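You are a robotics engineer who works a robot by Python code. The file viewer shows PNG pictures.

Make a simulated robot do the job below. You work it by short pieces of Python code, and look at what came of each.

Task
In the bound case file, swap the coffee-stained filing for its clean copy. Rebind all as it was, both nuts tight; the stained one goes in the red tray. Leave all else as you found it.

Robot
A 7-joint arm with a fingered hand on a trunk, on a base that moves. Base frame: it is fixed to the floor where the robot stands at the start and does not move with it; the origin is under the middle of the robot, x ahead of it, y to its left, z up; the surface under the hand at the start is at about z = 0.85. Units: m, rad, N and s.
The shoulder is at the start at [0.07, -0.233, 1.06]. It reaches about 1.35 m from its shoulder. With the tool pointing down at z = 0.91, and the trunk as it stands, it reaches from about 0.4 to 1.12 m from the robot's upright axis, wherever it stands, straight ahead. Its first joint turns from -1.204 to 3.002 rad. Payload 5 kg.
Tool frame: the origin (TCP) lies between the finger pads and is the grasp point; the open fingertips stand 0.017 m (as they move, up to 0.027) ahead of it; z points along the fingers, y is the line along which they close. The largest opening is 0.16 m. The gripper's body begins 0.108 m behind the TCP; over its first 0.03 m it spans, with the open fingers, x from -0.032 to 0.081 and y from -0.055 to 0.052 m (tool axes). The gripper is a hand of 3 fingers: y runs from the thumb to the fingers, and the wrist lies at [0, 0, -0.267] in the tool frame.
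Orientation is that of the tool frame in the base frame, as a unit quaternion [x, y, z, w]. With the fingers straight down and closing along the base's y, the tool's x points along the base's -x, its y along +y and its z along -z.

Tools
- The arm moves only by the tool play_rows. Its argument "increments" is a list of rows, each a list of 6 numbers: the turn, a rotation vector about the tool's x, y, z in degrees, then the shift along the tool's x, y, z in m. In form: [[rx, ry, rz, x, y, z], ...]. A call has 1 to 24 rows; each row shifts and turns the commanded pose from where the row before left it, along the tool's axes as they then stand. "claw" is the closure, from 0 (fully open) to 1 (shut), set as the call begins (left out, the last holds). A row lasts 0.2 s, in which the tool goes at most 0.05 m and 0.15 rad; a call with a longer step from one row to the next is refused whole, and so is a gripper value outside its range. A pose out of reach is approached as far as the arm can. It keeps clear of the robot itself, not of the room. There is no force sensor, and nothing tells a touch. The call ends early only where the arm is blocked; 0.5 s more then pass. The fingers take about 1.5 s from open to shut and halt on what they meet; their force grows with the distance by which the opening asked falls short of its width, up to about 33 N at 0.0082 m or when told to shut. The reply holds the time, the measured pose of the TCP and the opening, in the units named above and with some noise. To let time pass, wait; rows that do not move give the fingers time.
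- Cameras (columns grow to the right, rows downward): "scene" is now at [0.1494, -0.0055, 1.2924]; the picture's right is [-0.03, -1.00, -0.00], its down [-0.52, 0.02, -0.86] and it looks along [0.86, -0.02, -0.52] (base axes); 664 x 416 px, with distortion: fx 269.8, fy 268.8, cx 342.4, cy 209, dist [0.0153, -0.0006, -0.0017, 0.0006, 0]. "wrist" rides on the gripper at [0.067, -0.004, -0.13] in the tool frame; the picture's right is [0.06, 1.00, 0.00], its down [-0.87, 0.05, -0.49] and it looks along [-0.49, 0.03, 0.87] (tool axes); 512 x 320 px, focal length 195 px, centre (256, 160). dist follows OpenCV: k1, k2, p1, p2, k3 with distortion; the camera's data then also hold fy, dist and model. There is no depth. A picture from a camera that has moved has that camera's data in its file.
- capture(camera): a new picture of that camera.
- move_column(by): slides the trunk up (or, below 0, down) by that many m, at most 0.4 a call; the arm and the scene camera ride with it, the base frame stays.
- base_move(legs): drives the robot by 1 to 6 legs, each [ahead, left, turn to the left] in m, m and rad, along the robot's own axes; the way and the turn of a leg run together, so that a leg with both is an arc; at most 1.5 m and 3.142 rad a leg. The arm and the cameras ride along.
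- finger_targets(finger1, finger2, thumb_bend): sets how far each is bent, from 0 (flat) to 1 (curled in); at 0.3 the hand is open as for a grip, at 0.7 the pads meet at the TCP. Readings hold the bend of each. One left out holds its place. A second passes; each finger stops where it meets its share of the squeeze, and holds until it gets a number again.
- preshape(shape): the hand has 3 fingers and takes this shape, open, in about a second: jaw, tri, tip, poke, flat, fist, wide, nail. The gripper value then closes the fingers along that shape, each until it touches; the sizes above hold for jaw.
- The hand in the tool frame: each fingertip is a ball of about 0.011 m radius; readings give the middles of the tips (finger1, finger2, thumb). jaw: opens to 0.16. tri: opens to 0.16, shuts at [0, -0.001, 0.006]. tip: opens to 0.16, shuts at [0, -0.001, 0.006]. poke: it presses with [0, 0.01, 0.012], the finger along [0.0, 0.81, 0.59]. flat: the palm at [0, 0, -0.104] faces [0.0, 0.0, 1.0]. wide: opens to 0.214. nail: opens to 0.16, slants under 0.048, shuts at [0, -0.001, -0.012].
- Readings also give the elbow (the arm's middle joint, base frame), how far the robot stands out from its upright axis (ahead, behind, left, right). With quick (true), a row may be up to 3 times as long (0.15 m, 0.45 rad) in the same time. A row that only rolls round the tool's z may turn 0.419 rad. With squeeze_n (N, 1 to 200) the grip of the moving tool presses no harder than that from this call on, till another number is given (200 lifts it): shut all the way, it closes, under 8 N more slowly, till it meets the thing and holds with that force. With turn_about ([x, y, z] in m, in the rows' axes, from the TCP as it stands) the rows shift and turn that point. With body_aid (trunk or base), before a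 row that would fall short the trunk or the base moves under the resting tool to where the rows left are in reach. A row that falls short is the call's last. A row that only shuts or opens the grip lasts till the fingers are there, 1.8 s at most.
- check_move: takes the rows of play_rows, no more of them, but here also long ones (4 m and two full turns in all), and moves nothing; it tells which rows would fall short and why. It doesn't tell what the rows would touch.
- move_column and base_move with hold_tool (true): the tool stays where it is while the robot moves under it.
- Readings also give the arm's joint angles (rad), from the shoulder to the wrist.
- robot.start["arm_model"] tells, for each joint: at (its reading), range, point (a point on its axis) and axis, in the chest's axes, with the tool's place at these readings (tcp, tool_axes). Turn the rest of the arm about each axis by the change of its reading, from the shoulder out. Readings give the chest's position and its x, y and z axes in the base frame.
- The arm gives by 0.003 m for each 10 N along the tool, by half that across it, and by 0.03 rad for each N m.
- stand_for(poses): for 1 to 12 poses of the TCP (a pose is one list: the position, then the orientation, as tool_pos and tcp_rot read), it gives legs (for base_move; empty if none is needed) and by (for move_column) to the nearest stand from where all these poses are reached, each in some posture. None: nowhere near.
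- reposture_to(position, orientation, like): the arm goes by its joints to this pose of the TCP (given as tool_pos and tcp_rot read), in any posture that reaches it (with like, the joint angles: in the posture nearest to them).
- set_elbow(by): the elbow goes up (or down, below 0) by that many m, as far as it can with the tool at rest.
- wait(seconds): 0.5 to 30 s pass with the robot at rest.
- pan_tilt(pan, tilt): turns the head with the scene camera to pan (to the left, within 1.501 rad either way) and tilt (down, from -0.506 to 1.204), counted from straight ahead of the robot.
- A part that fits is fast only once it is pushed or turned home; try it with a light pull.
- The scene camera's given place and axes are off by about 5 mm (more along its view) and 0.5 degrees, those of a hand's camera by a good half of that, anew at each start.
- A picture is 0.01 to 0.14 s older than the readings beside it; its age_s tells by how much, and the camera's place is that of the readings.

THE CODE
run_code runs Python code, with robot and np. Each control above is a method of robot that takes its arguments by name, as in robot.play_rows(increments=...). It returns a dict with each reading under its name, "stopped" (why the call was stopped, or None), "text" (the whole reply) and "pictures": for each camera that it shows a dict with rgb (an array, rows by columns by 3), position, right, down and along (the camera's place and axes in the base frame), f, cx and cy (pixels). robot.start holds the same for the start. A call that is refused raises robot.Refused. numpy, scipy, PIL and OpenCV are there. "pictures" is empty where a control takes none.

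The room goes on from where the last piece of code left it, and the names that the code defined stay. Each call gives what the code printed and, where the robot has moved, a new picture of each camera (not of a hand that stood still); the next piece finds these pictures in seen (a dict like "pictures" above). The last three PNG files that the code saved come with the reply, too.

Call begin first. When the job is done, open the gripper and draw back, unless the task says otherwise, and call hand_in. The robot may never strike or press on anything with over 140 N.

Request:
begin()

```text
The code runs in /workdir/runs/start0.
t: 0.0
tool_pos: [0.8006, -0.0023, 1.0199]
tcp_rot: [0.0, 1.0, -0.001, -0.001]
finger_gap: 0.16
shape: jaw
bend: [0.3, 0.3, 0.3]
fingertips: [[0.0153, 0.0899, 0.0071], [-0.015, 0.0897, 0.0066], [0.0001, -0.0925, 0.0047]]
joint angles: [2.215, 0.251, -1.929, 1.484, -1.461, 0.63, 1.154]
elbow: [0.5196, -0.3385, 1.3796]
trunk travel left (down, up): [-0.45, 0.49]
robot x, y, heading: [0.0003, 0.001, -0.003]
stands out: [0.864, 0.28, 0.28, 0.433]
chest position: [0.0037, -0.0026, 1.0597]
chest axes: [[1.0, 0.0, -0.0048], [0.0, 1.0, 0.0022], [0.0048, -0.0022, 1.0]]
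head pan, tilt: [-0.028, 0.538]
at 0 s; pictures: scene, wrist
```

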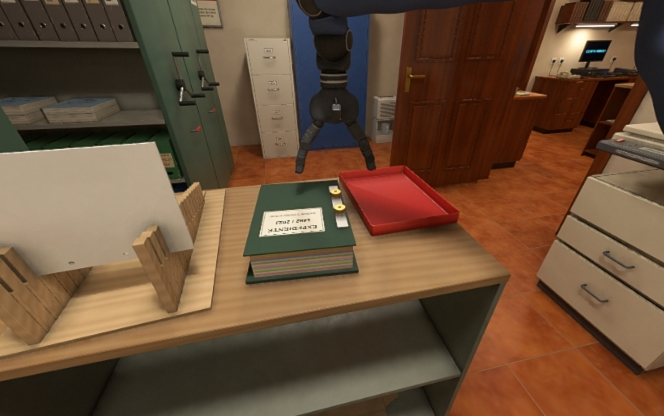

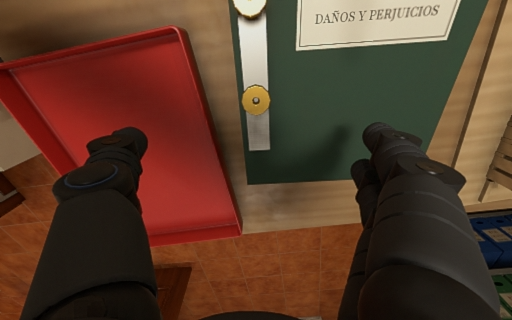

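```python
from PIL import Image
import cv2
print(robot.start.keys())
for k,v in robot.start.items():
    if k!='pictures': print(k, v)
for c,p in robot.start['pictures'].items():
    print(c,{k:v for k,v in p.items() if k!='rgb'})
def save(p,name,s=2,crop=None):
    im=Image.fromarray(p['rgb'] if isinstance(p,dict) else p)
    if crop: im=im.crop(crop)
    im=im.resize((int(im.width*s),int(im.height*s)),Image.LANCZOS); im.save(name)
save(robot.start['pictures']['scene'],'a.png',2.5)
save(robot.start['pictures']['scene'],'b.png',6,(220,150,480,300))
```

```text
dict_keys(['stopped', 'text', 't', 'tool_pos', 'tcp_rot', 'finger_gap', 'shape', 'bend', 'fingertips', 'joint angles', 'elbow', 'trunk travel left (down, up)', 'robot x, y, heading', 'stands out', 'chest position', 'chest axes', 'head pan, tilt', 'pictures', 'arm_model'])
stopped None
text t: 0.0
tool_pos: [0.8006, -0.0023, 1.0199]
tcp_rot: [0.0, 1.0, -0.001, -0.001]
finger_gap: 0.16
shape: jaw
bend: [0.3, 0.3, 0.3]
fingertips: [[0.0153, 0.0899, 0.0071], [-0.015, 0.0897, 0.0066], [0.0001, -0.0925, 0.0047]]
joint angles: [2.215, 0.251, -1.929, 1.484, -1.461, 0.63, 1.154]
elbow: [0.5196, -0.3385, 1.3796]
trunk travel left (down, up): [-0.45, 0.49]
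robot x, y, heading: [0.0003, 0.001, -0.003]
stands out: [0.864, 0.28, 0.28, 0.433]
chest position: [0.0037, -0.0026, 1.0597]
chest axes: [[1.0, 0.0, -0.0048], [0.0, 1.0, 0.0022], [0.0048, -0.0022, 1.0]]
head pan, tilt: [-0.028, 0.538]
t 0.0
tool_pos [0.8006, -0.0023, 1.0199]
tcp_rot [0.0, 1.0, -0.001, -0.001]
finger_gap 0.16
shape jaw
bend [0.3, 0.3, 0.3]
fingertips [[0.0153, 0.0899, 0.0071], [-0.015, 0.0897, 0.0066], [0.0001, -0.0925, 0.0047]]
joint angles [2.215, 0.251, -1.929, 1.484, -1.461, 0.63, 1.154]
elbow [0.5196, -0.3385, 1.3796]
trunk travel left (down, up) [-0.45, 0.49]
robot x, y, heading [0.0003, 0.001, -0.003]
stands out [0.864, 0.28, 0.28, 0.433]
chest position [0.0037, -0.0026, 1.0597]
chest axes [[1.0, 0.0, -0.0048], [0.0, 1.0, 0.0022], [0.0048, -0.0022, 1.0]]
head pan, tilt [-0.028, 0.538]
arm_model {'at': [2.21535, 0.2508, -1.92824, 1.48283, -1.46102, 0.62954, 1.15331], 'range': [[-1.15192, 2.96706], [-0.40143, 2.56563], [-2.56563, 2.56563], [0.03491, 2.51327], [-1.46608, 1.46608], [-2.00713, 2.00713], [-3.00197, 3.00197]], 'point': [[0.0649, -0.1429, 0.0012], [0.0649, -0.2308, 0.0014], [0.1949, -0.2724, 0.1002], [0.5131, -0.3353, 0.3254], [0.7371, 0.0266, 0.3105], [0.7885, 0.0038, 0.2349], [0.789, 0.0036, 0.1799]], 'axis': [[0.0, -1.0, 0.0022], [0.6047, -0.0018, -0.7965], [0.7716, -0.2468, 0.5863], [-0.4973, 0.3407, 0.7979], [0.7337, -0.3255, 0.5964], [0.4056, 0.914, -0.0001], [0.0085, -0.0039, -1.0]], 'slides': [False, False, False, False, False, False, False], 'tcp': [0.7908, 0.0028, -0.0318], 'tool_axes': [[-1.0, 0.0002, -0.0086], [0.0002, 1.0, -0.0039], [0.0085, -0.0039, -1.0]]}
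scene {'position': array([ 0.1494, -0.0055,  1.2924]), 'right': array([-0.0287, -0.9996, -0.0021]), 'down': array([-0.5157,  0.0166, -0.8566]), 'along': array([ 0.8563, -0.0235, -0.5159]), 'f': 269.8, 'cx': 342.4, 'cy': 209.0, 'fy': 268.8, 'dist': array([ 0.0153, -0.0006, -0.0017,  0.0006,  0.    ]), 'model': 'radial', 'age_s': 0.022}
wrist {'position': array([ 0.7334, -0.005 ,  1.1498]), 'right': array([-6.050e-02,  9.982e-01, -1.000e-04]), 'down': array([0.869 , 0.0527, 0.4921]), 'along': array([ 0.4911,  0.0297, -0.8705]), 'f': 194.8, 'cx': 256.0, 'cy': 160.0, 'age_s': 0.041}
at 0 s; pictures: a.png, b.png
```

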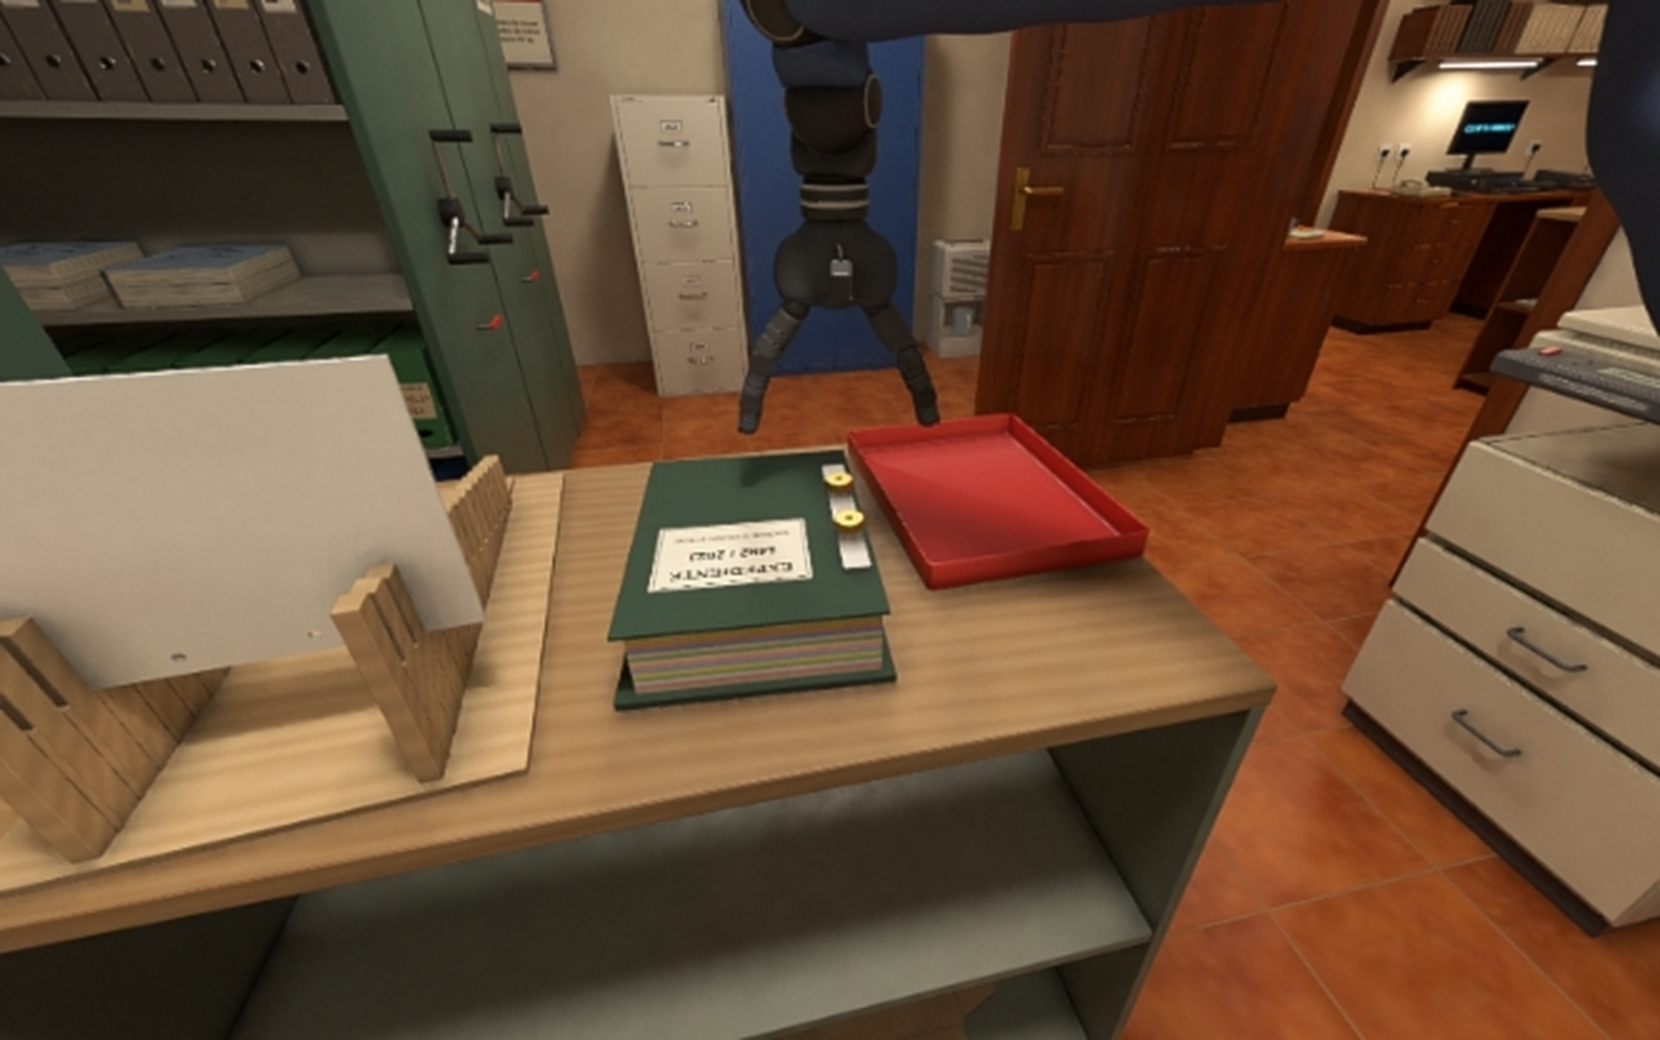

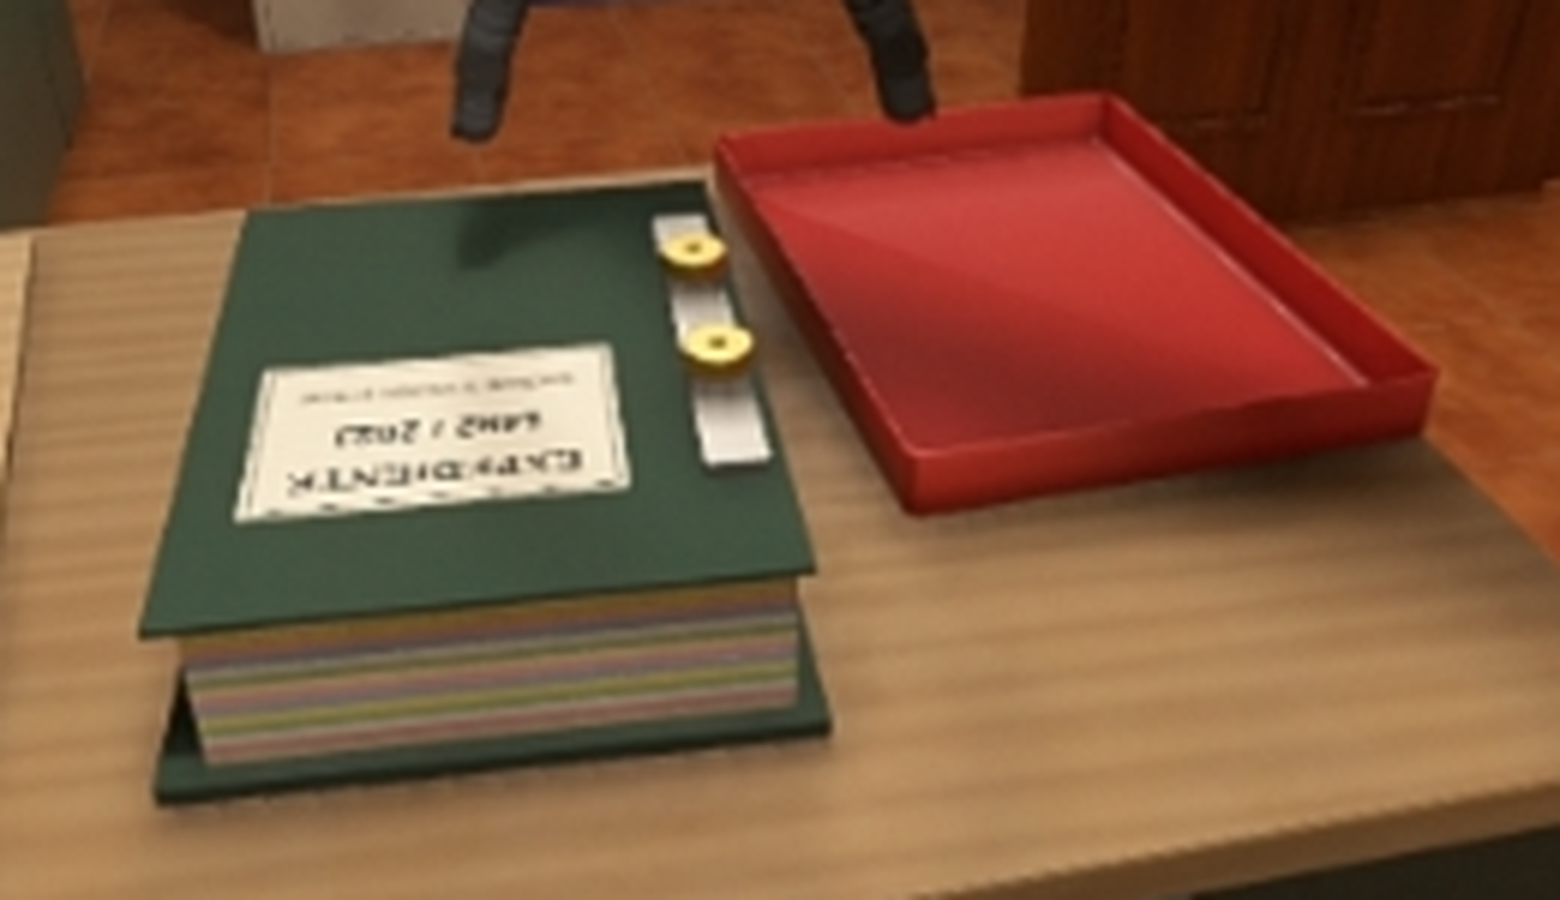

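```python
r=robot.pan_tilt(pan=0.6,tilt=0.6)
print(r['text'])
p=robot.capture(camera='scene')['pictures']['scene']
save(p,'a.png',2.5)
sc_left=p
```

```text
t: 1.4
tool_pos: [0.8008, -0.0023, 1.0196]
tcp_rot: [0.0, 1.0, 0.0, -0.001]
finger_gap: 0.16
shape: jaw
bend: [0.3, 0.3, 0.3]
fingertips: [[0.0153, 0.0899, 0.0071], [-0.015, 0.0897, 0.0066], [0.0001, -0.0925, 0.0047]]
joint angles: [2.215, 0.251, -1.929, 1.482, -1.461, 0.63, 1.152]
elbow: [0.5222, -0.3406, 1.3802]
trunk travel left (down, up): [-0.45, 0.49]
robot x, y, heading: [0.0003, 0.001, -0.003]
stands out: [0.865, 0.28, 0.28, 0.434]
chest position: [0.0037, -0.0026, 1.0597]
chest axes: [[1.0, 0.0, -0.0048], [0.0, 1.0, 0.0022], [0.0048, -0.0022, 1.0]]
head pan, tilt: [0.6, 0.6]
at 1 s; pictures: scene, wrist, a.png
```

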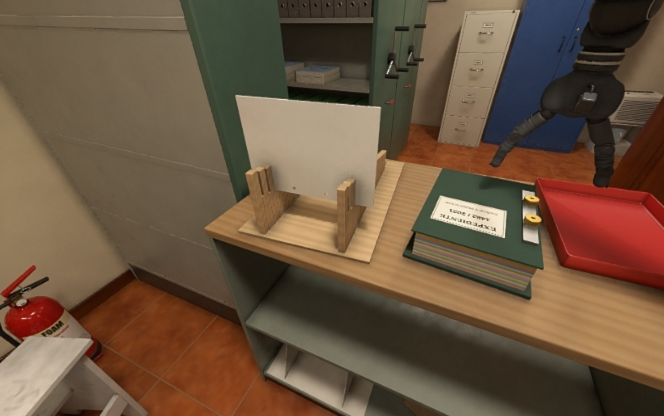

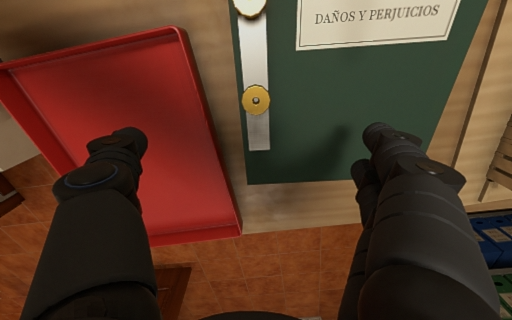

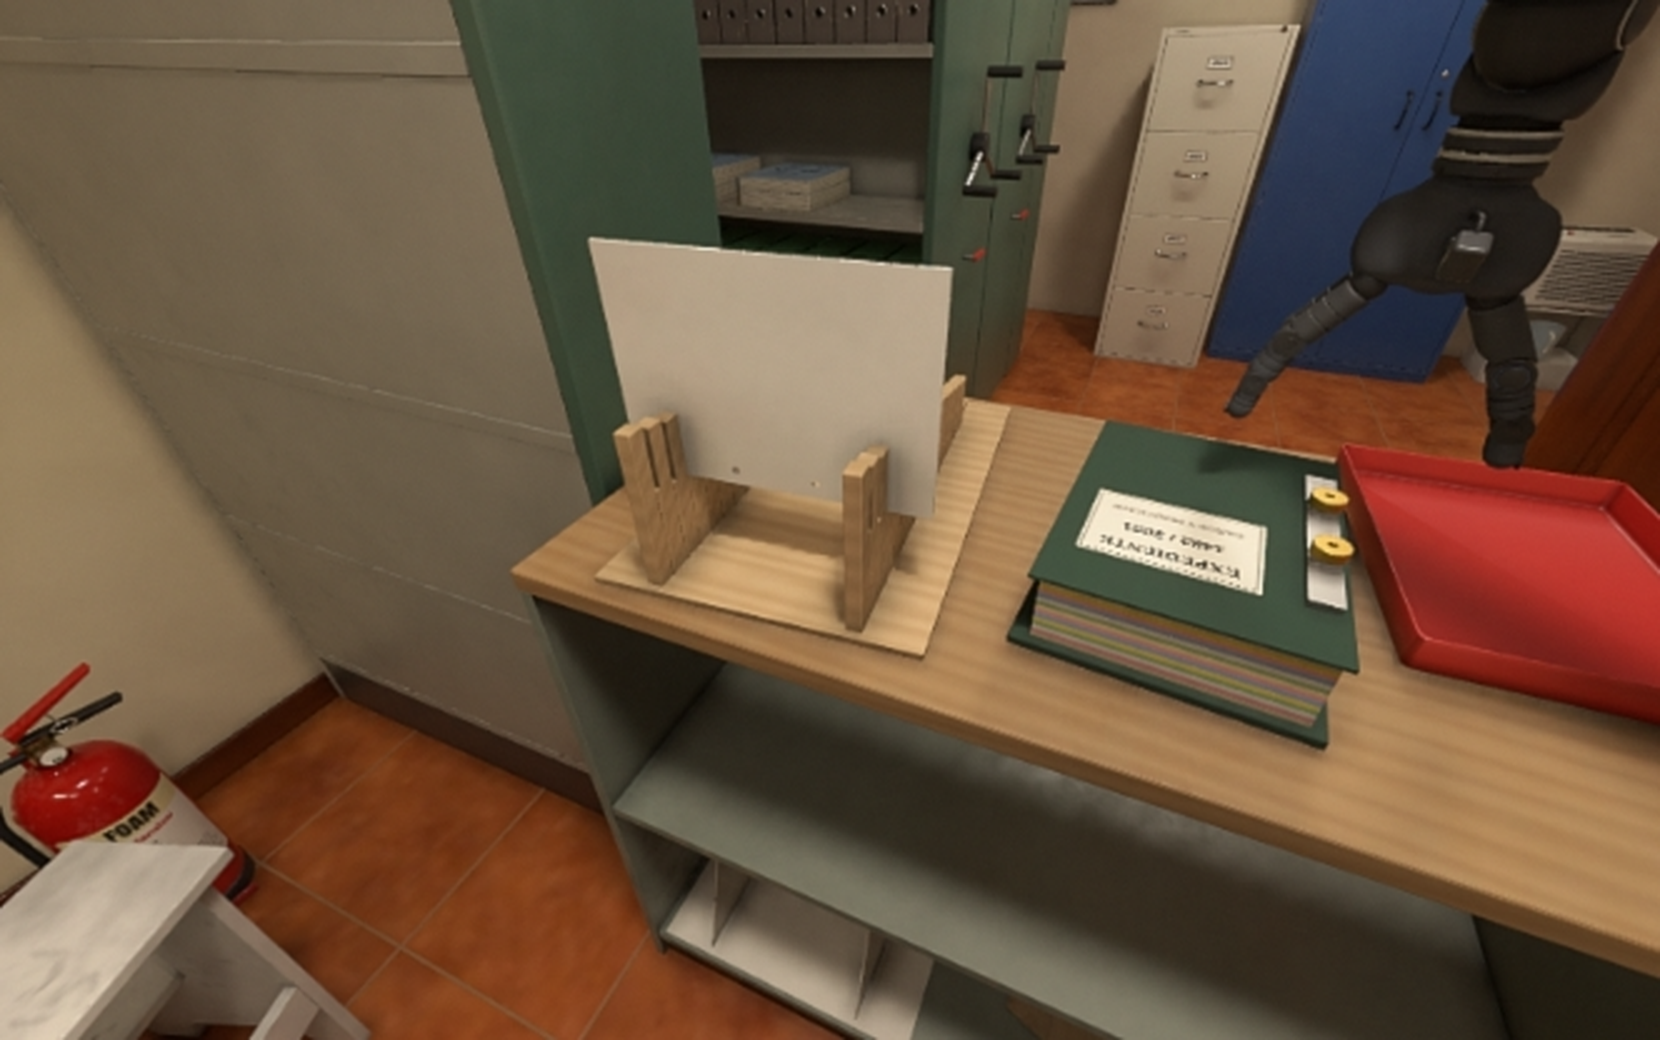

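```python
from scipy.spatial.transform import Rotation as Rot
np.set_printoptions(precision=4,suppress=True,linewidth=150)
def ray(p,u,v):
    if 'dist' in p and p.get('dist') is not None:
        K=np.array([[p['f'],0,p['cx']],[0,p.get('fy',p['f']),p['cy']],[0,0,1]])
        x,y=cv2.undistortPoints(np.array([[[u,v]]],float),K,np.array(p['dist']))[0,0]
    else:
        x,y=(u-p['cx'])/p['f'],(v-p['cy'])/p['f']
    d=np.array(p['along'])+x*np.array(p['right'])+y*np.array(p['down'])
    return np.array(p['position']),d/np.linalg.norm(d)
def onz(p,u,v,z):
    o,d=ray(p,u,v); return o+d*(z-o[2])/d[2]
def onplane(p,u,v,p0,n):
    o,d=ray(p,u,v); return o+d*np.dot(np.array(p0)-o,n)/np.dot(d,n)
def proj(p,X):
    X=np.atleast_2d(X)-np.array(p['position'])
    c=np.stack([X@np.array(p['right']),X@np.array(p['down']),X@np.array(p['along'])],1)
    if 'dist' in p and p.get('dist') is not None:
        K=np.array([[p['f'],0,p['cx']],[0,p.get('fy',p['f']),p['cy']],[0,0,1]])
        return cv2.projectPoints(c,np.zeros(3),np.zeros(3),K,np.array(p['dist']))[0][:,0]
    return np.stack([p['cx']+p['f']*c[:,0]/c[:,2],p['cy']+p['f']*c[:,1]/c[:,2]],1)
def tri(obs):
    A=np.zeros((3,3));b=np.zeros(3);rs=[]
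    for p,u,v in obs:
        o,d=ray(p,u,v);M=np.eye(3)-np.outer(d,d);A+=M;b+=M@o;rs.append((o,M))
    X=np.linalg.solve(A,b)
    return X,[round(float(np.linalg.norm(M@(X-o))),4) for o,M in rs]
s0=robot.start['pictures']['scene'];w0=robot.start['pictures']['wrist']
print('nut far',tri([(s0,220+692/6,150+250/6),(w0,255.5,100)]))
print('nut near',tri([(s0,220+717/6,150+343/6),(w0,249,3)]))
print('cover far right',tri([(s0,220+705/6,150+182/6),(w0,247,184)]))
for n,(u,v) in dict(fl=(220+248/6,150+212/6),fr=(220+705/6,150+182/6),nl=(220+140/6,150+633/6),nr=(220+815/6,150+570/6)).items():
    print(n,onz(s0,u,v,0.91))
for n,(u,v) in dict(nl=(220+157/6,150+803/6),nr=(220+830/6,150+735/6),tab_nr=(1275/2.5,686/2.5),tab_n=(0,928/2.5),tabfar=(600/2.5,467/2.5),tray_nl=(220+915/6,150+515/6),tray_nr=(220+1425/6,150+432/6)).items():
    print(n,onz(s0,u,v,0.85))
for n,(u,v) in dict(tabnl=(512,572),rack_nl=(597,578),rack_nr=(924,655),rack_fr=(1010,408),combR=(855,630),combL=(657,585)).items():
    print(n,onz(sc_left,u/2.5,v/2.5,0.85))
```

```text
nut far (array([ 0.7728, -0.0037,  0.9699]), [0.0006, 0.0006])
nut near (array([ 0.703 , -0.013 ,  0.9641]), [0.0008, 0.0008])
cover far right (array([ 0.8801, -0.0093,  0.9521]), [0.0019, 0.0019])
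fl [0.9402 0.2335 0.91  ]
fr [ 0.9706 -0.0119  0.91  ]
nl [0.5977 0.1939 0.91  ]
nr [ 0.6258 -0.0486  0.91  ]
nl [0.5739 0.1925 0.85  ]
nr [ 0.6006 -0.0539  0.85  ]
tab_nr [ 0.5849 -0.3937  0.85  ]
tab_n [0.4034 0.5262 0.85  ]
tabfar [1.0542 0.3465 0.85  ]
tray_nl [ 0.7388 -0.1035  0.85  ]
tray_nr [ 0.7984 -0.3602  0.85  ]
tabnl [0.3801 0.6517 0.85  ]
rack_nl [0.4229 0.5711 0.85  ]
rack_nr [0.5159 0.2413 0.85  ]
rack_fr [1.0358 0.3889 0.85  ]
combR [0.5078 0.31   0.85  ]
combL [0.4496 0.5119 0.85  ]
at 1 s; pictures: none, as the robot has not moved
```

```python
class S: pass
st=S()
def upd(r):
    st.r=r; st.p=np.array(r['tool_pos']); st.R=Rot.from_quat(r['tcp_rot']); return r
upd(robot.wait(seconds=0.5))
st.cp=st.p.copy(); st.cR=st.R
def sync(): st.cp=st.p.copy(); st.cR=st.R
def mkrows(p0,R0,poses):
    rows=[]
    for p,R in poses:
        rv=(R0.inv()*R).as_rotvec(degrees=True); t=R0.inv().apply(p-p0)
        rows.append([float(x) for x in list(rv)+list(t)]); p0,R0=p,R
    return rows
def interp(p0,R0,p1,R1,step=0.03,astep=0.12):
    rv=(R0.inv()*R1).as_rotvec()
    n=max(1,int(np.ceil(max(np.linalg.norm(p1-p0)/step,np.linalg.norm(rv)/astep)-1e-9)))
    return [(p0+(p1-p0)*k/n,R0*Rot.from_rotvec(rv*k/n)) for k in range(1,n+1)]
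def play(poses,verbose=True,**kw):
    r=None
    for i in range(0,len(poses),24):
        ch=poses[i:i+24]
        r=upd(robot.play_rows(increments=mkrows(st.cp,st.cR,ch),**kw))
        st.cp,st.cR=ch[-1][0].copy(),ch[-1][1]
        if r['stopped']:
            print('STOPPED',r['stopped']); print(r['text']); sync(); break
    if verbose: rep()
    return r
def rep():
    print('t',st.r['t'],'p',st.p,'err mm',np.round((st.p-st.cp)*1000,1),'rot err deg',np.round((st.R*st.cR.inv()).as_rotvec(degrees=True),2),'gap',st.r['finger_gap'],'q',st.r['joint angles'])
def go(p=None,R=None,step=0.03,astep=0.12,**kw):
    p=st.cp if p is None else np.array(p,float); R=st.cR if R is None else R
    return play(interp(st.cp,st.cR,p,R,step,astep),**kw)
def chk(poses,p0=None,R0=None):
    r=robot.check_move(increments=mkrows(st.cp if p0 is None else p0,st.cR if R0 is None else R0,[(np.array(p,float),R) for p,R in poses]))
    print(r['text']); return r
RD=Rot.from_quat([0,1,0,0])
def down(yaw_deg=0): return Rot.from_euler('z',yaw_deg,degrees=True)*RD
def cap(c='wrist'): return robot.capture(camera=c)['pictures'][c]
r=go([0.72,0.06,1.12],down(0))
print(r['text'], r['pictures'].keys())
w1=cap(); save(w1,'a.png',3)
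```

```text
t 4.1 p [0.7188 0.0602 1.1208] err mm [-1.2  0.2  0.8] rot err deg [0.   0.11 0.  ] gap 0.1601 q [2.505, 0.14, -2.087, 1.566, -1.246, 0.92, 1.332]
t: 4.1
tool_pos: [0.7188, 0.0602, 1.1208]
tcp_rot: [0.0, 1.0, 0.0, -0.001]
finger_gap: 0.1601
shape: jaw
bend: [0.3, 0.3, 0.3]
fingertips: [[0.0155, 0.09, 0.0054], [-0.0154, 0.0901, 0.0059], [0.0001, -0.0925, 0.0047]]
joint angles: [2.505, 0.14, -2.087, 1.566, -1.246, 0.92, 1.332]
elbow: [0.4173, -0.2784, 1.4996]
joints allow a turn about the tool's z of: [1.745, -4.712]
trunk travel left (down, up): [-0.45, 0.49]
robot x, y, heading: [0.0003, 0.001, -0.003]
stands out: [0.779, 0.28, 0.28, 0.37]
chest position: [0.0033, -0.0007, 1.0599]
chest axes: [[1.0, 0.0, -0.004], [0.0, 1.0, 0.0018], [0.004, -0.0018, 1.0]]
head pan, tilt: [0.6, 0.6] dict_keys([])
at 4 s; pictures: scene, wrist, a.png
```

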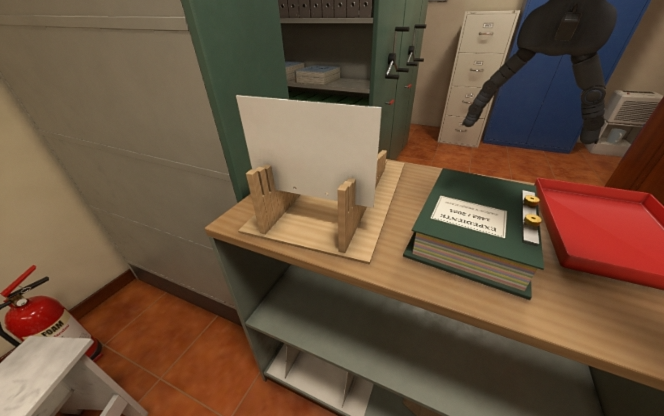

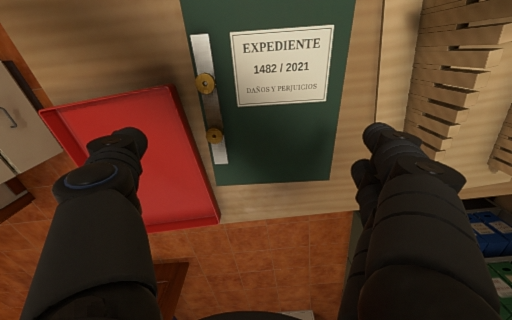

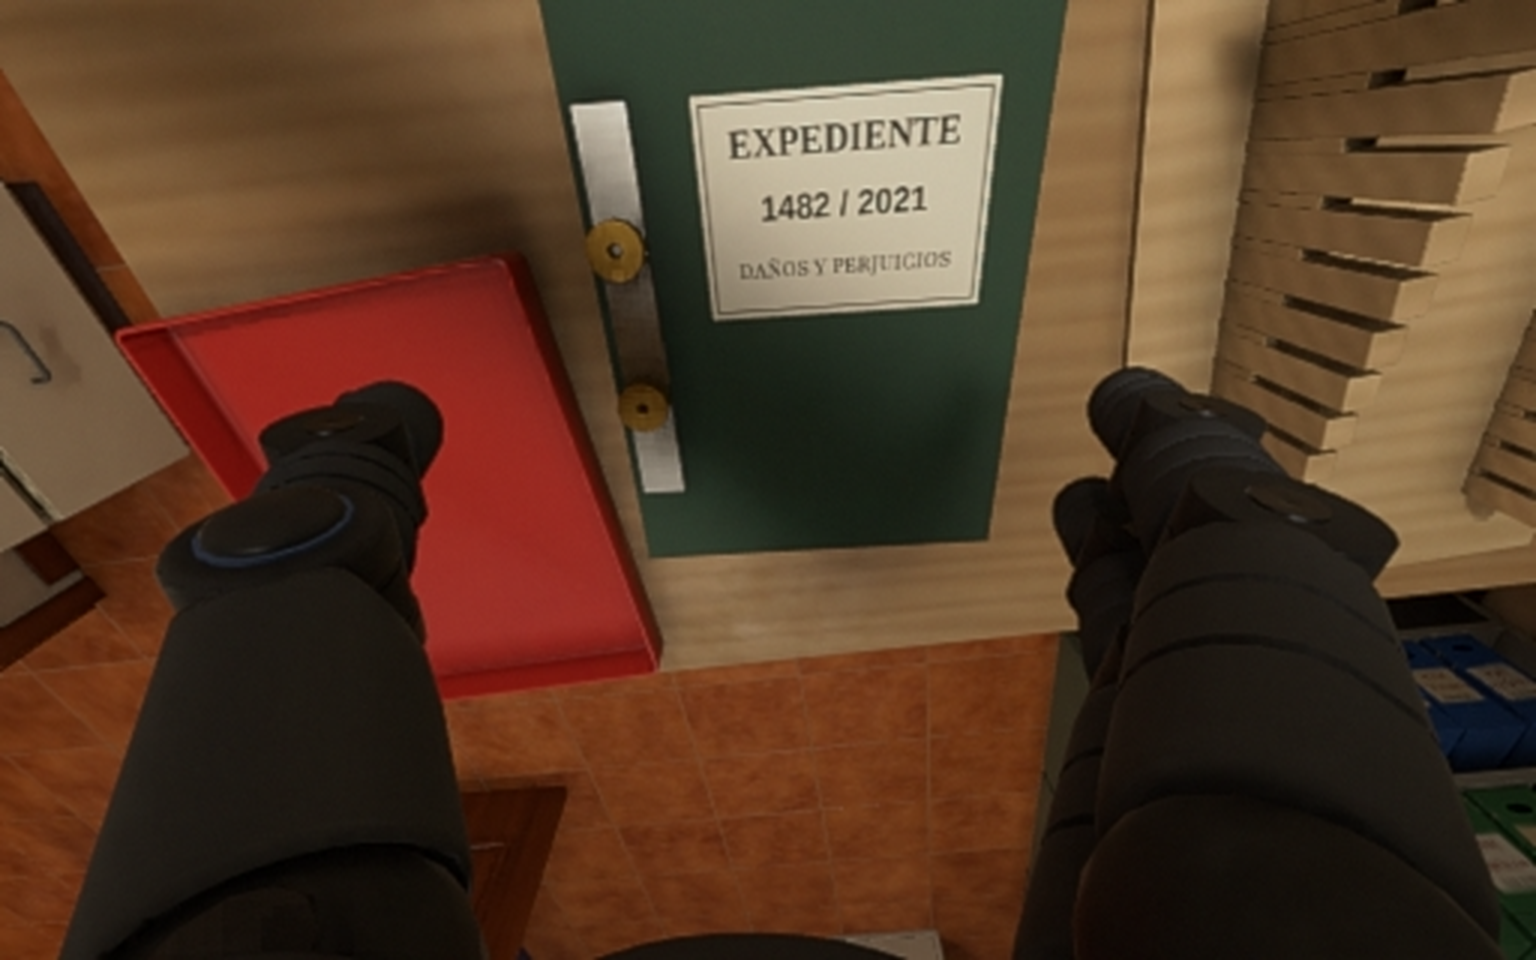

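```python
print('nut far',tri([(w1,643/3,408/3),(w0,255.5,100)]))
print('cover far right',tri([(w1,650/3,556/3),(w0,247,184)]))
print('label fr',tri([(w1,714/3,321/3),(w0,296,50)]))
print('strip far',tri([(w1,644/3,493/3),(w0,249,151)]))
print('tray corner',tri([(w1,510/3,256/3),(w0,180,28)]))
go([0.56,0.06,1.12],down(0))
w2=cap(); save(w2,'a.png',3)
go([0.56,0.10,1.27],down(0))
go([0.60,0.35,1.30],down(0))
w3=cap(); save(w3,'b.png',3)
```

```text
nut far (array([ 0.7762, -0.0024,  0.9567]), [0.0008, 0.0008])
cover far right (array([ 0.8993, -0.0077,  0.9261]), [0.0, 0.0])
label fr (array([0.7318, 0.0335, 0.9378]), [0.0009, 0.0009])
strip far (array([ 0.8397, -0.0069,  0.9409]), [0.0003, 0.0003])
tray corner (array([ 0.7167, -0.0943,  0.8772]), [0.0003, 0.0003])
t 5.9 p [0.5581 0.0625 1.1207] err mm [-1.9  2.5  0.7] rot err deg [0.   0.11 0.  ] gap 0.1601 q [2.56, 0.276, -1.864, 1.922, -1.215, 0.885, 1.667]
t 8.2 p [0.5581 0.103  1.2714] err mm [-1.9  3.   1.4] rot err deg [0.   0.11 0.  ] gap 0.1601 q [2.796, 0.112, -2.014, 1.627, -1.283, 1.196, 1.405]
t 11.7 p [0.5891 0.2968 1.2938] err mm [-10.9 -53.2  -6.2] rot err deg [0.   0.11 0.  ] gap 0.1601 q [2.854, -0.257, -2.217, 1.269, -0.815, 1.461, 1.707]
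at 12 s; pictures: scene, wrist, a.png, b.png
```

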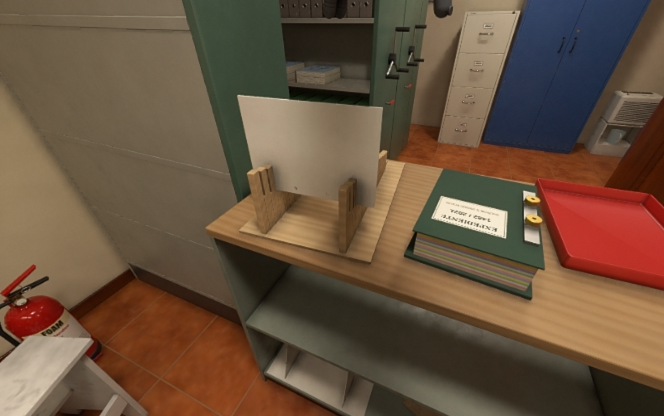

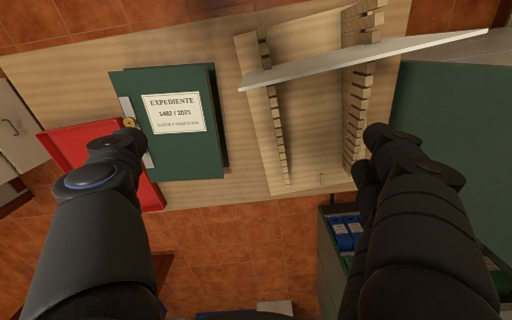

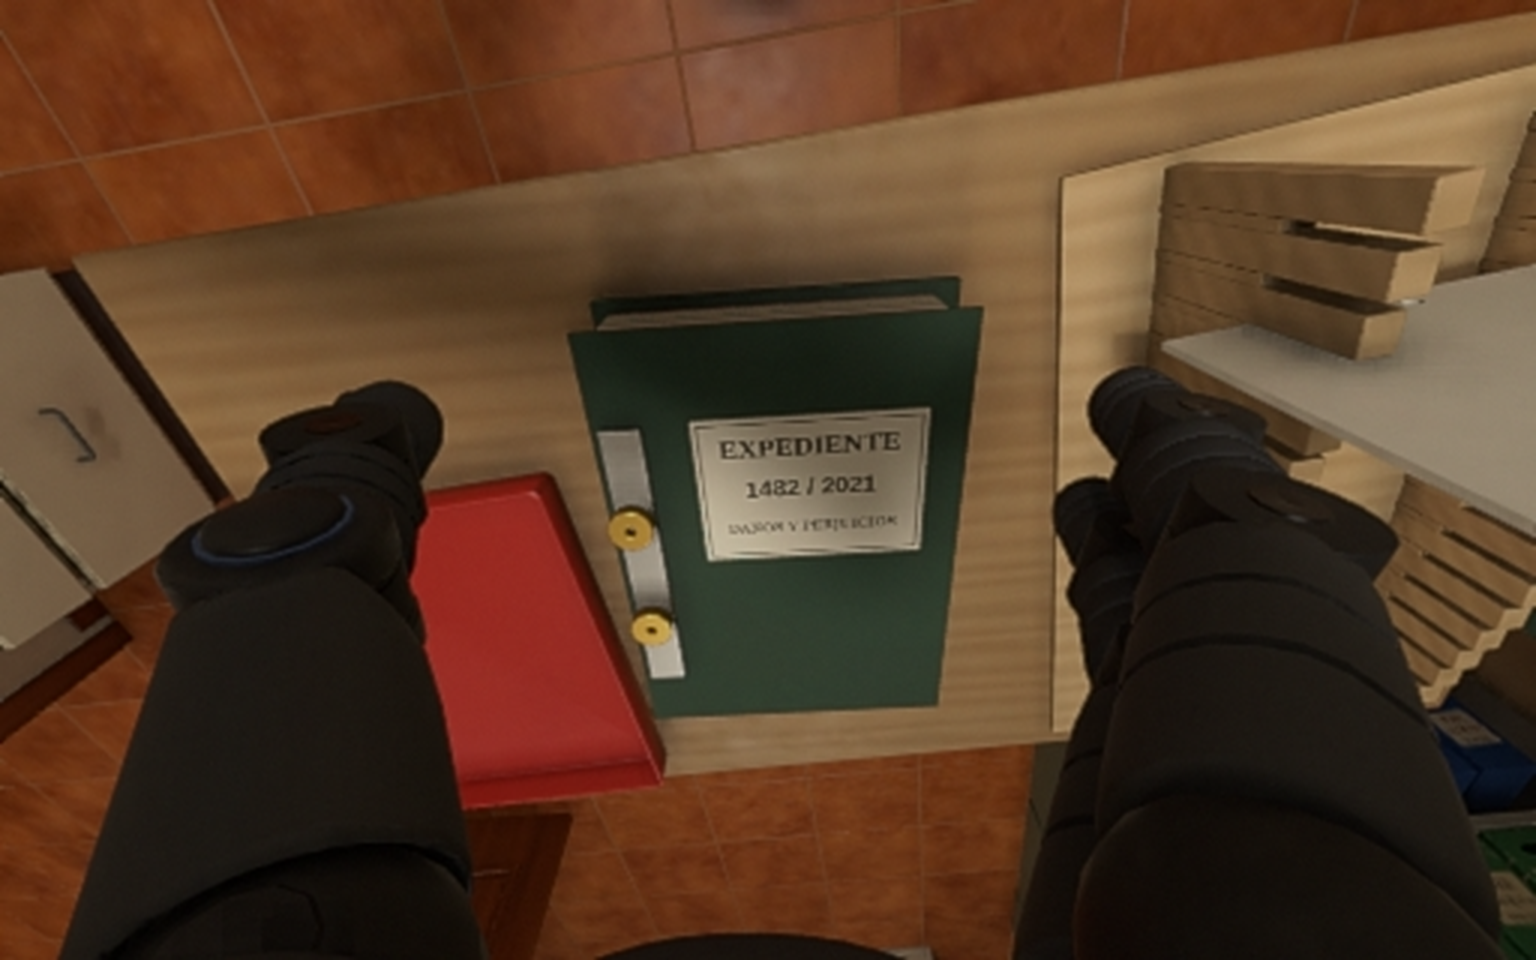

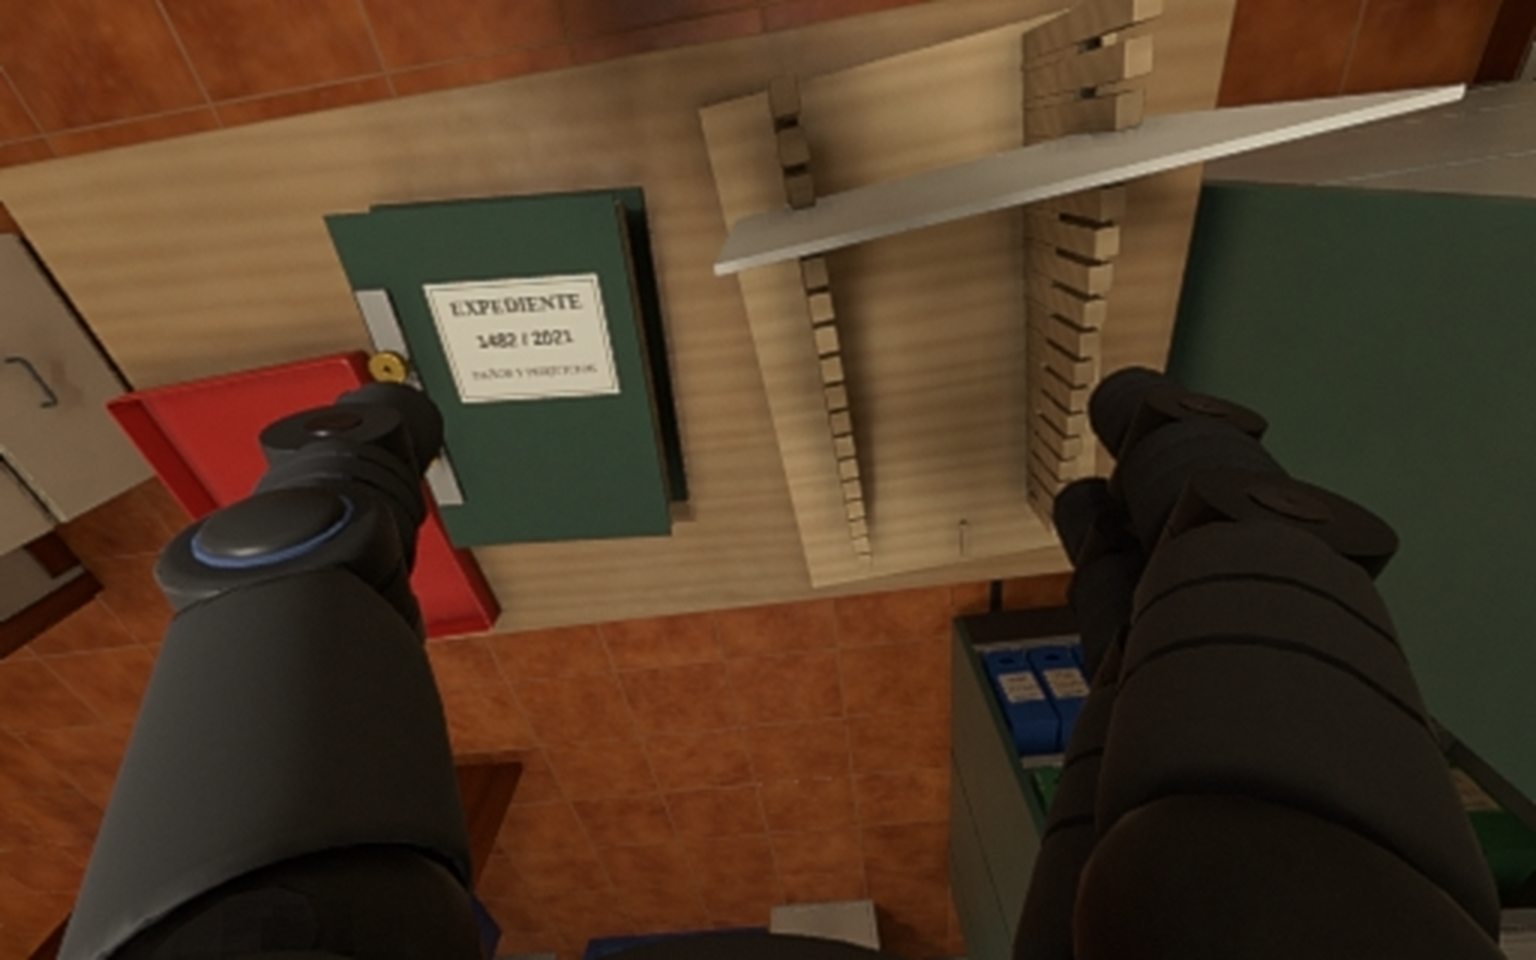

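```python
print(st.r['text']); print(st.r.keys()); sync()
def T3(*obs): return tri([(p,u/3,v/3) for p,u,v in obs])
print('cov nr',T3((w2,568,333),(w3,325,216)))
print('cov nl',T3((w2,983,307),(w3,613,195)))
print('cov fl',T3((w2,937,705),(w3,670,535),(w1,989,540)))
print('cov fr',T3((w3,455,546),(w1,650,556),(w0,247*3,184*3)))
print('back nl',T3((w2,960,276),(w3,642,187)))
print('back nr',T3((w2,591,300),(w3,370,207)))
print('label',T3((w2,689,421),(w3,423,285),(w1,689,96)),T3((w2,931,407),(w3,597,274),(w1,1002,74)),T3((w2,920,549),(w3,620,393),(w1,978,303)),T3((w2,708,561),(w3,462,403),(w1,714,321)))
print('nut near',T3((w2,631,532),(w3,386,369),(w1,616,251)))
print('nut far',T3((w2,651,631),(w1,643,408),(w0,255.5*3,300)))
print('rack nr',T3((w2,1061,178),(w3,699,108)))
print('rack fr',T3((w2,1053,731),(w3,813,587)))
print('tray',T3((w2,550,474),(w3,362,351),(w1,521,254)), T3((w3,107,405),(w1,116,333)),T3((w3,500,615),(w1,662,650),(w2,665,765)))
print('sheet top r',tri([(w3,716/3,270/3),(sc_left,951/2.5,267/2.5)]))
print('sheet top l',tri([(w3,1465/3,92/3),(sc_left,589/2.5,239/2.5)]))
print('sheet bot r',tri([(w2,1163/3,345/3),(sc_left,933/2.5,516/2.5)]))
print('rack nr',tri([(w2,1061/3,178/3),(w3,699/3,108/3),(sc_left,924/2.5,655/2.5)]))
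print('tab nr',tri([(w2,73/3,259/3),(s0,1275/2.5,686/2.5)]))
```

```text
t: 11.7
tool_pos: [0.5891, 0.2968, 1.2938]
tcp_rot: [0.0, 1.0, 0.0, -0.001]
finger_gap: 0.1601
shape: jaw
bend: [0.3, 0.3, 0.3]
fingertips: [[0.0155, 0.09, 0.0054], [-0.0154, 0.0901, 0.0059], [0.0001, -0.0925, 0.0047]]
joint angles: [2.854, -0.257, -2.217, 1.269, -0.815, 1.461, 1.707]
elbow: [0.2433, -0.0608, 1.5651]
out of reach, approached as far as the arm can: row 8 (row 8: the arm would meet the robot's body; short by 0.028 m and 0.0 rad)
joints allow a turn about the tool's z of: [0.0, -2.793]
trunk travel left (down, up): [-0.45, 0.49]
robot x, y, heading: [0.0003, 0.001, -0.003]
stands out: [0.637, 0.28, 0.399, 0.318]
chest position: [0.0022, -0.0005, 1.0606]
chest axes: [[1.0, 0.0001, -0.0029], [-0.0001, 1.0, 0.0002], [0.0029, -0.0002, 1.0]]
head pan, tilt: [0.6, 0.6]
dict_keys(['stopped', 'text', 't', 'tool_pos', 'tcp_rot', 'finger_gap', 'shape', 'bend', 'fingertips', 'joint angles', 'elbow', 'out of reach, approached as far as the arm can', "joints allow a turn about the tool's z of", 'trunk travel left (down, up)', 'robot x, y, heading', 'stands out', 'chest position', 'chest axes', 'head pan, tilt', 'pictures'])
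cov nr (array([ 0.5884, -0.0475,  0.9241]), [0.0003, 0.0003])
cov nl (array([0.5586, 0.1796, 0.9312]), [0.0005, 0.0005])
cov fl (array([0.8664, 0.2174, 0.9348]), [0.0004, 0.0007, 0.0008])
cov fr (array([ 0.9005, -0.0078,  0.9253]), [0.001, 0.0005, 0.0005])
back nl (array([0.5557, 0.1879, 0.8568]), [0.0008, 0.0008])
back nr (array([ 0.5867, -0.0532,  0.8538]), [0.0012, 0.0012])
label (array([0.6335, 0.0215, 0.9339]), [0.0001, 0.0014, 0.0015]) (array([0.6162, 0.1623, 0.9324]), [0.0005, 0.0014, 0.0019]) (array([0.7167, 0.1751, 0.9334]), [0.0006, 0.0013, 0.0018]) (array([0.7345, 0.0343, 0.935 ]), [0.0004, 0.0012, 0.0014])
nut near (array([ 0.6984, -0.0109,  0.9573]), [0.0003, 0.0011, 0.0011])
nut far (array([ 0.7751, -0.0018,  0.9608]), [0.0007, 0.0007, 0.0013])
rack nr (array([0.4953, 0.2367, 0.8554]), [0.0001, 0.0001])
rack fr (array([0.9877, 0.3806, 0.8587]), [0.0001, 0.0001])
tray (array([ 0.7192, -0.0949,  0.8565]), [0.0003, 0.0008, 0.0006]) (array([ 0.7695, -0.3154,  0.9089]), [0.0022, 0.0022]) (array([ 1.0549, -0.0125,  0.8634]), [0.0021, 0.0016, 0.0027])
sheet top r (array([0.5694, 0.273 , 1.166 ]), [0.003, 0.003])
sheet top l (array([0.487 , 0.5515, 1.1663]), [0.0009, 0.0009])
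sheet bot r (array([0.5654, 0.266 , 0.9608]), [0.0016, 0.0016])
rack nr (array([0.4967, 0.2341, 0.8677]), [0.0031, 0.0039, 0.003])
tab nr (array([ 0.5815, -0.3896,  0.8511]), [0.0025, 0.0025])
at 12 s; pictures: none, as the robot has not moved
```

```python
def play(poses,verbose=True,**kw):
    r=None
    for i in range(0,len(poses),24):
        ch=poses[i:i+24]
        r=upd(robot.play_rows(increments=mkrows(st.cp,st.cR,ch),**kw))
        st.cp,st.cR=ch[-1][0].copy(),ch[-1][1]
        odd=[k for k in r if k not in KNOWN]
        if odd: print('NOTE',{k:r[k] for k in odd})
        if r['stopped'] or any('reach' in k or 'short' in k or 'block' in k for k in odd):
            print('STOPPED',r['stopped']); rep(); sync(); raise RuntimeError('move incomplete')
    if verbose: rep()
    return r
KNOWN=set(st.r.keys())-{'out of reach, approached as far as the arm can'}
def Rax(z,y):
    z=np.array(z,float);z/=np.linalg.norm(z);y=np.array(y,float);y-=z*(y@z);y/=np.linalg.norm(y)
    return Rot.from_matrix(np.stack([np.cross(y,z),y,z],1))
def pitch(a,yaw=0): return Rot.from_euler('z',yaw,degrees=True)*Rot.from_euler('y',-a,degrees=True)*RD
print(pitch(40).as_matrix())
go([0.56,0.08,1.25],down(0))
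go([0.54,0.06,1.10],down(0))
chk([([0.50,0.06,1.0],pitch(40,7)),([0.52,0.06,0.92],pitch(40,7))])
```

```text
[[-0.766   0.      0.6428]
 [ 0.      1.      0.    ]
 [-0.6428  0.     -0.766 ]]
t 13.9 p [0.5593 0.0797 1.2496] err mm [-0.7 -0.3 -0.4] rot err deg [ 0.   -0.23  0.11] gap 0.1601 q [2.824, 0.15, -2.073, 1.712, -1.14, 1.178, 1.499]
t 16.0 p [0.5416 0.06   1.1   ] err mm [1.6 0.  0. ] rot err deg [ 0.11 -0.23  0.  ] gap 0.1601 q [2.606, 0.278, -1.92, 1.995, -1.086, 0.878, 1.763]
would fall short: row 2 (row 2: joint 1, 4 at its end (1 is at the shoulder); short by 0.074 m and 0.017 rad; the last pose is in reach with the trunk moved by -0.05 m; with body_aid the robot looks for a place from which the rows are in reach)
fingertips at the last pose, as now bent (base frame): [[0.503, 0.149, 0.906], [0.526, 0.151, 0.925], [0.536, -0.031, 0.917]]
at 16 s; pictures: scene, wrist
```

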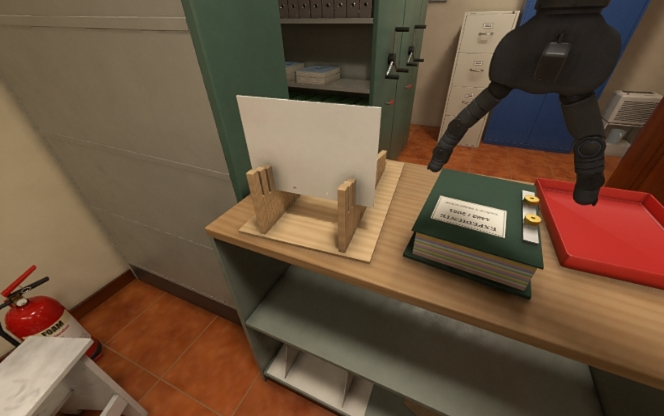

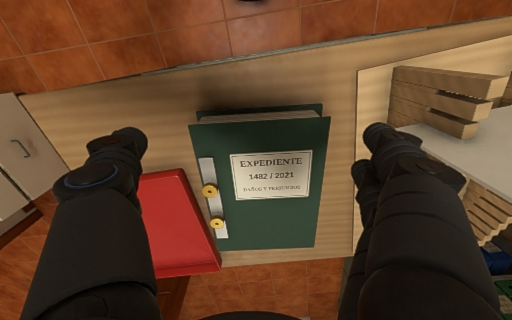

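```python
AM=robot.start['arm_model']
Q0=np.array(AM['at']);PT=np.array(AM['point']);AX=np.array(AM['axis']);AX=AX/np.linalg.norm(AX,axis=1)[:,None];RNG=np.array(AM['range'])
TCP0=np.array(AM['tcp']);TA=np.array(AM['tool_axes']).T
def rotm(a,t):
    K=np.array([[0,-a[2],a[1]],[a[2],0,-a[0]],[-a[1],a[0],0]]);return np.eye(3)+np.sin(t)*K+(1-np.cos(t))*K@K
def fkc(q):
    R=np.eye(3);t=np.zeros(3);pts=[];axs=[]
    for i in range(7):
        pts.append(R@PT[i]+t);axs.append(R@AX[i])
        Ri=rotm(AX[i],q[i]-Q0[i]); t=R@(PT[i]-Ri@PT[i])+t; R=R@Ri
    return R@TCP0+t,R@TA,np.array(pts),np.array(axs)
def chest(r=None):
    r=r or st.r
    return np.array(r['chest position']),np.array(r['chest axes']).T
c,C=chest();p,R,pts,axs=fkc(st.r['joint angles'])
print(c+C@p,st.p,C@R,(C@pts.T).T+c, st.r['elbow'])
p,R,pts,axs=fkc(np.zeros(7));print(p,R,pts,axs)
r=upd(robot.move_column(by=-0.10,hold_tool=True));print(r['text']);sync()
chk([([0.50,0.06,1.0],pitch(40,7)),([0.52,0.06,0.92],pitch(40,7))])
```

```text
[0.5358 0.062  1.1025] [0.5416 0.06   1.1   ] [[-1.      0.0013  0.0074]
 [ 0.0014  1.     -0.001 ]
 [-0.0075 -0.001  -1.    ]] [[ 0.0688 -0.1453  1.0591]
 [ 0.0688 -0.2332  1.0591]
 [ 0.1513 -0.2794  1.1985]
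 [ 0.3597 -0.3533  1.5257]
 [ 0.4622  0.0485  1.4288]
 [ 0.5339  0.0622  1.3692]
 [ 0.5343  0.0622  1.3142]] [0.3591, -0.354, 1.5246]
[ 0.0713 -0.2337 -1.3453] [[-0.      1.      0.0049]
 [ 1.      0.0001 -0.0021]
 [-0.0022  0.0049 -1.    ]] [[ 0.0649 -0.1429  0.0012]
 [ 0.0649 -0.2308  0.0014]
 [ 0.0657 -0.2312 -0.1671]
 [ 0.1052 -0.232  -0.56  ]
 [ 0.0695 -0.2329 -0.9844]
 [ 0.07   -0.2331 -1.0786]
 [ 0.0702 -0.2333 -1.1336]] [[ 0.     -1.      0.0022]
 [-1.     -0.0001 -0.0048]
 [ 0.0048 -0.0021 -1.    ]
 [ 0.     -1.      0.0021]
 [-1.     -0.0001 -0.0048]
 [ 0.0001 -1.      0.0022]
 [ 0.0049 -0.0021 -1.    ]]
t: 18.2
tool_pos: [0.5416, 0.0596, 1.0999]
tcp_rot: [0.0, 1.0, 0.001, 0.002]
finger_gap: 0.1601
shape: jaw
bend: [0.3, 0.3, 0.3]
fingertips: [[0.0155, 0.09, 0.0054], [-0.0154, 0.0901, 0.0059], [0.0001, -0.0925, 0.0047]]
joint angles: [2.733, 0.243, -1.958, 1.847, -1.175, 1.052, 1.595]
elbow: [0.3013, -0.3335, 1.4629]
trunk travel left (down, up): [-0.35, 0.59]
robot x, y, heading: [0.0003, 0.001, -0.003]
stands out: [0.593, 0.28, 0.28, 0.418]
chest position: [0.0021, -0.0028, 0.9599]
chest axes: [[1.0, 0.0, -0.003], [0.0, 1.0, 0.002], [0.003, -0.002, 1.0]]
head pan, tilt: [0.6, 0.6]
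every row is in reach
fingertips at the last pose, as now bent (base frame): [[0.501, 0.149, 0.906], [0.523, 0.152, 0.925], [0.534, -0.03, 0.916]]
at 18 s; pictures: scene, wrist
```

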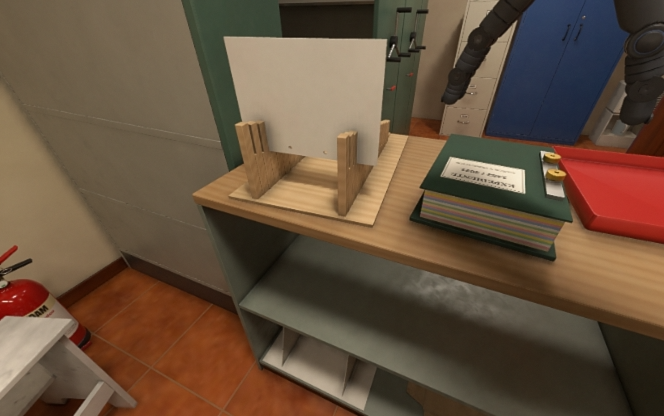

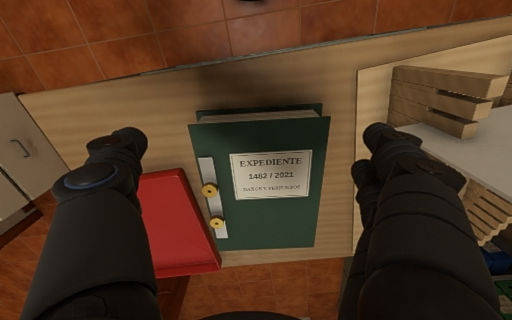

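```python
go([0.50,0.06,1.0],pitch(40,7))
go([0.51,0.06,0.93],pitch(40,7))
w4=cap(); save(w4,'a.png',3); save(w4,'b.png',6,(130,100,400,270))
```

```text
t 19.9 p [0.4993 0.0605 0.9998] err mm [-0.7  0.5 -0.2] rot err deg [ 0.1  -0.06  0.11] gap 0.1601 q [2.709, 0.279, -1.688, 2.423, -1.185, 0.236, 2.086]
t 20.9 p [0.511  0.0609 0.9286] err mm [ 1.   0.9 -1.4] rot err deg [0.09 0.05 0.11] gap 0.1601 q [2.623, 0.211, -1.742, 2.485, -1.178, 0.089, 2.178]
at 21 s; pictures: scene, wrist, a.png, b.png
```

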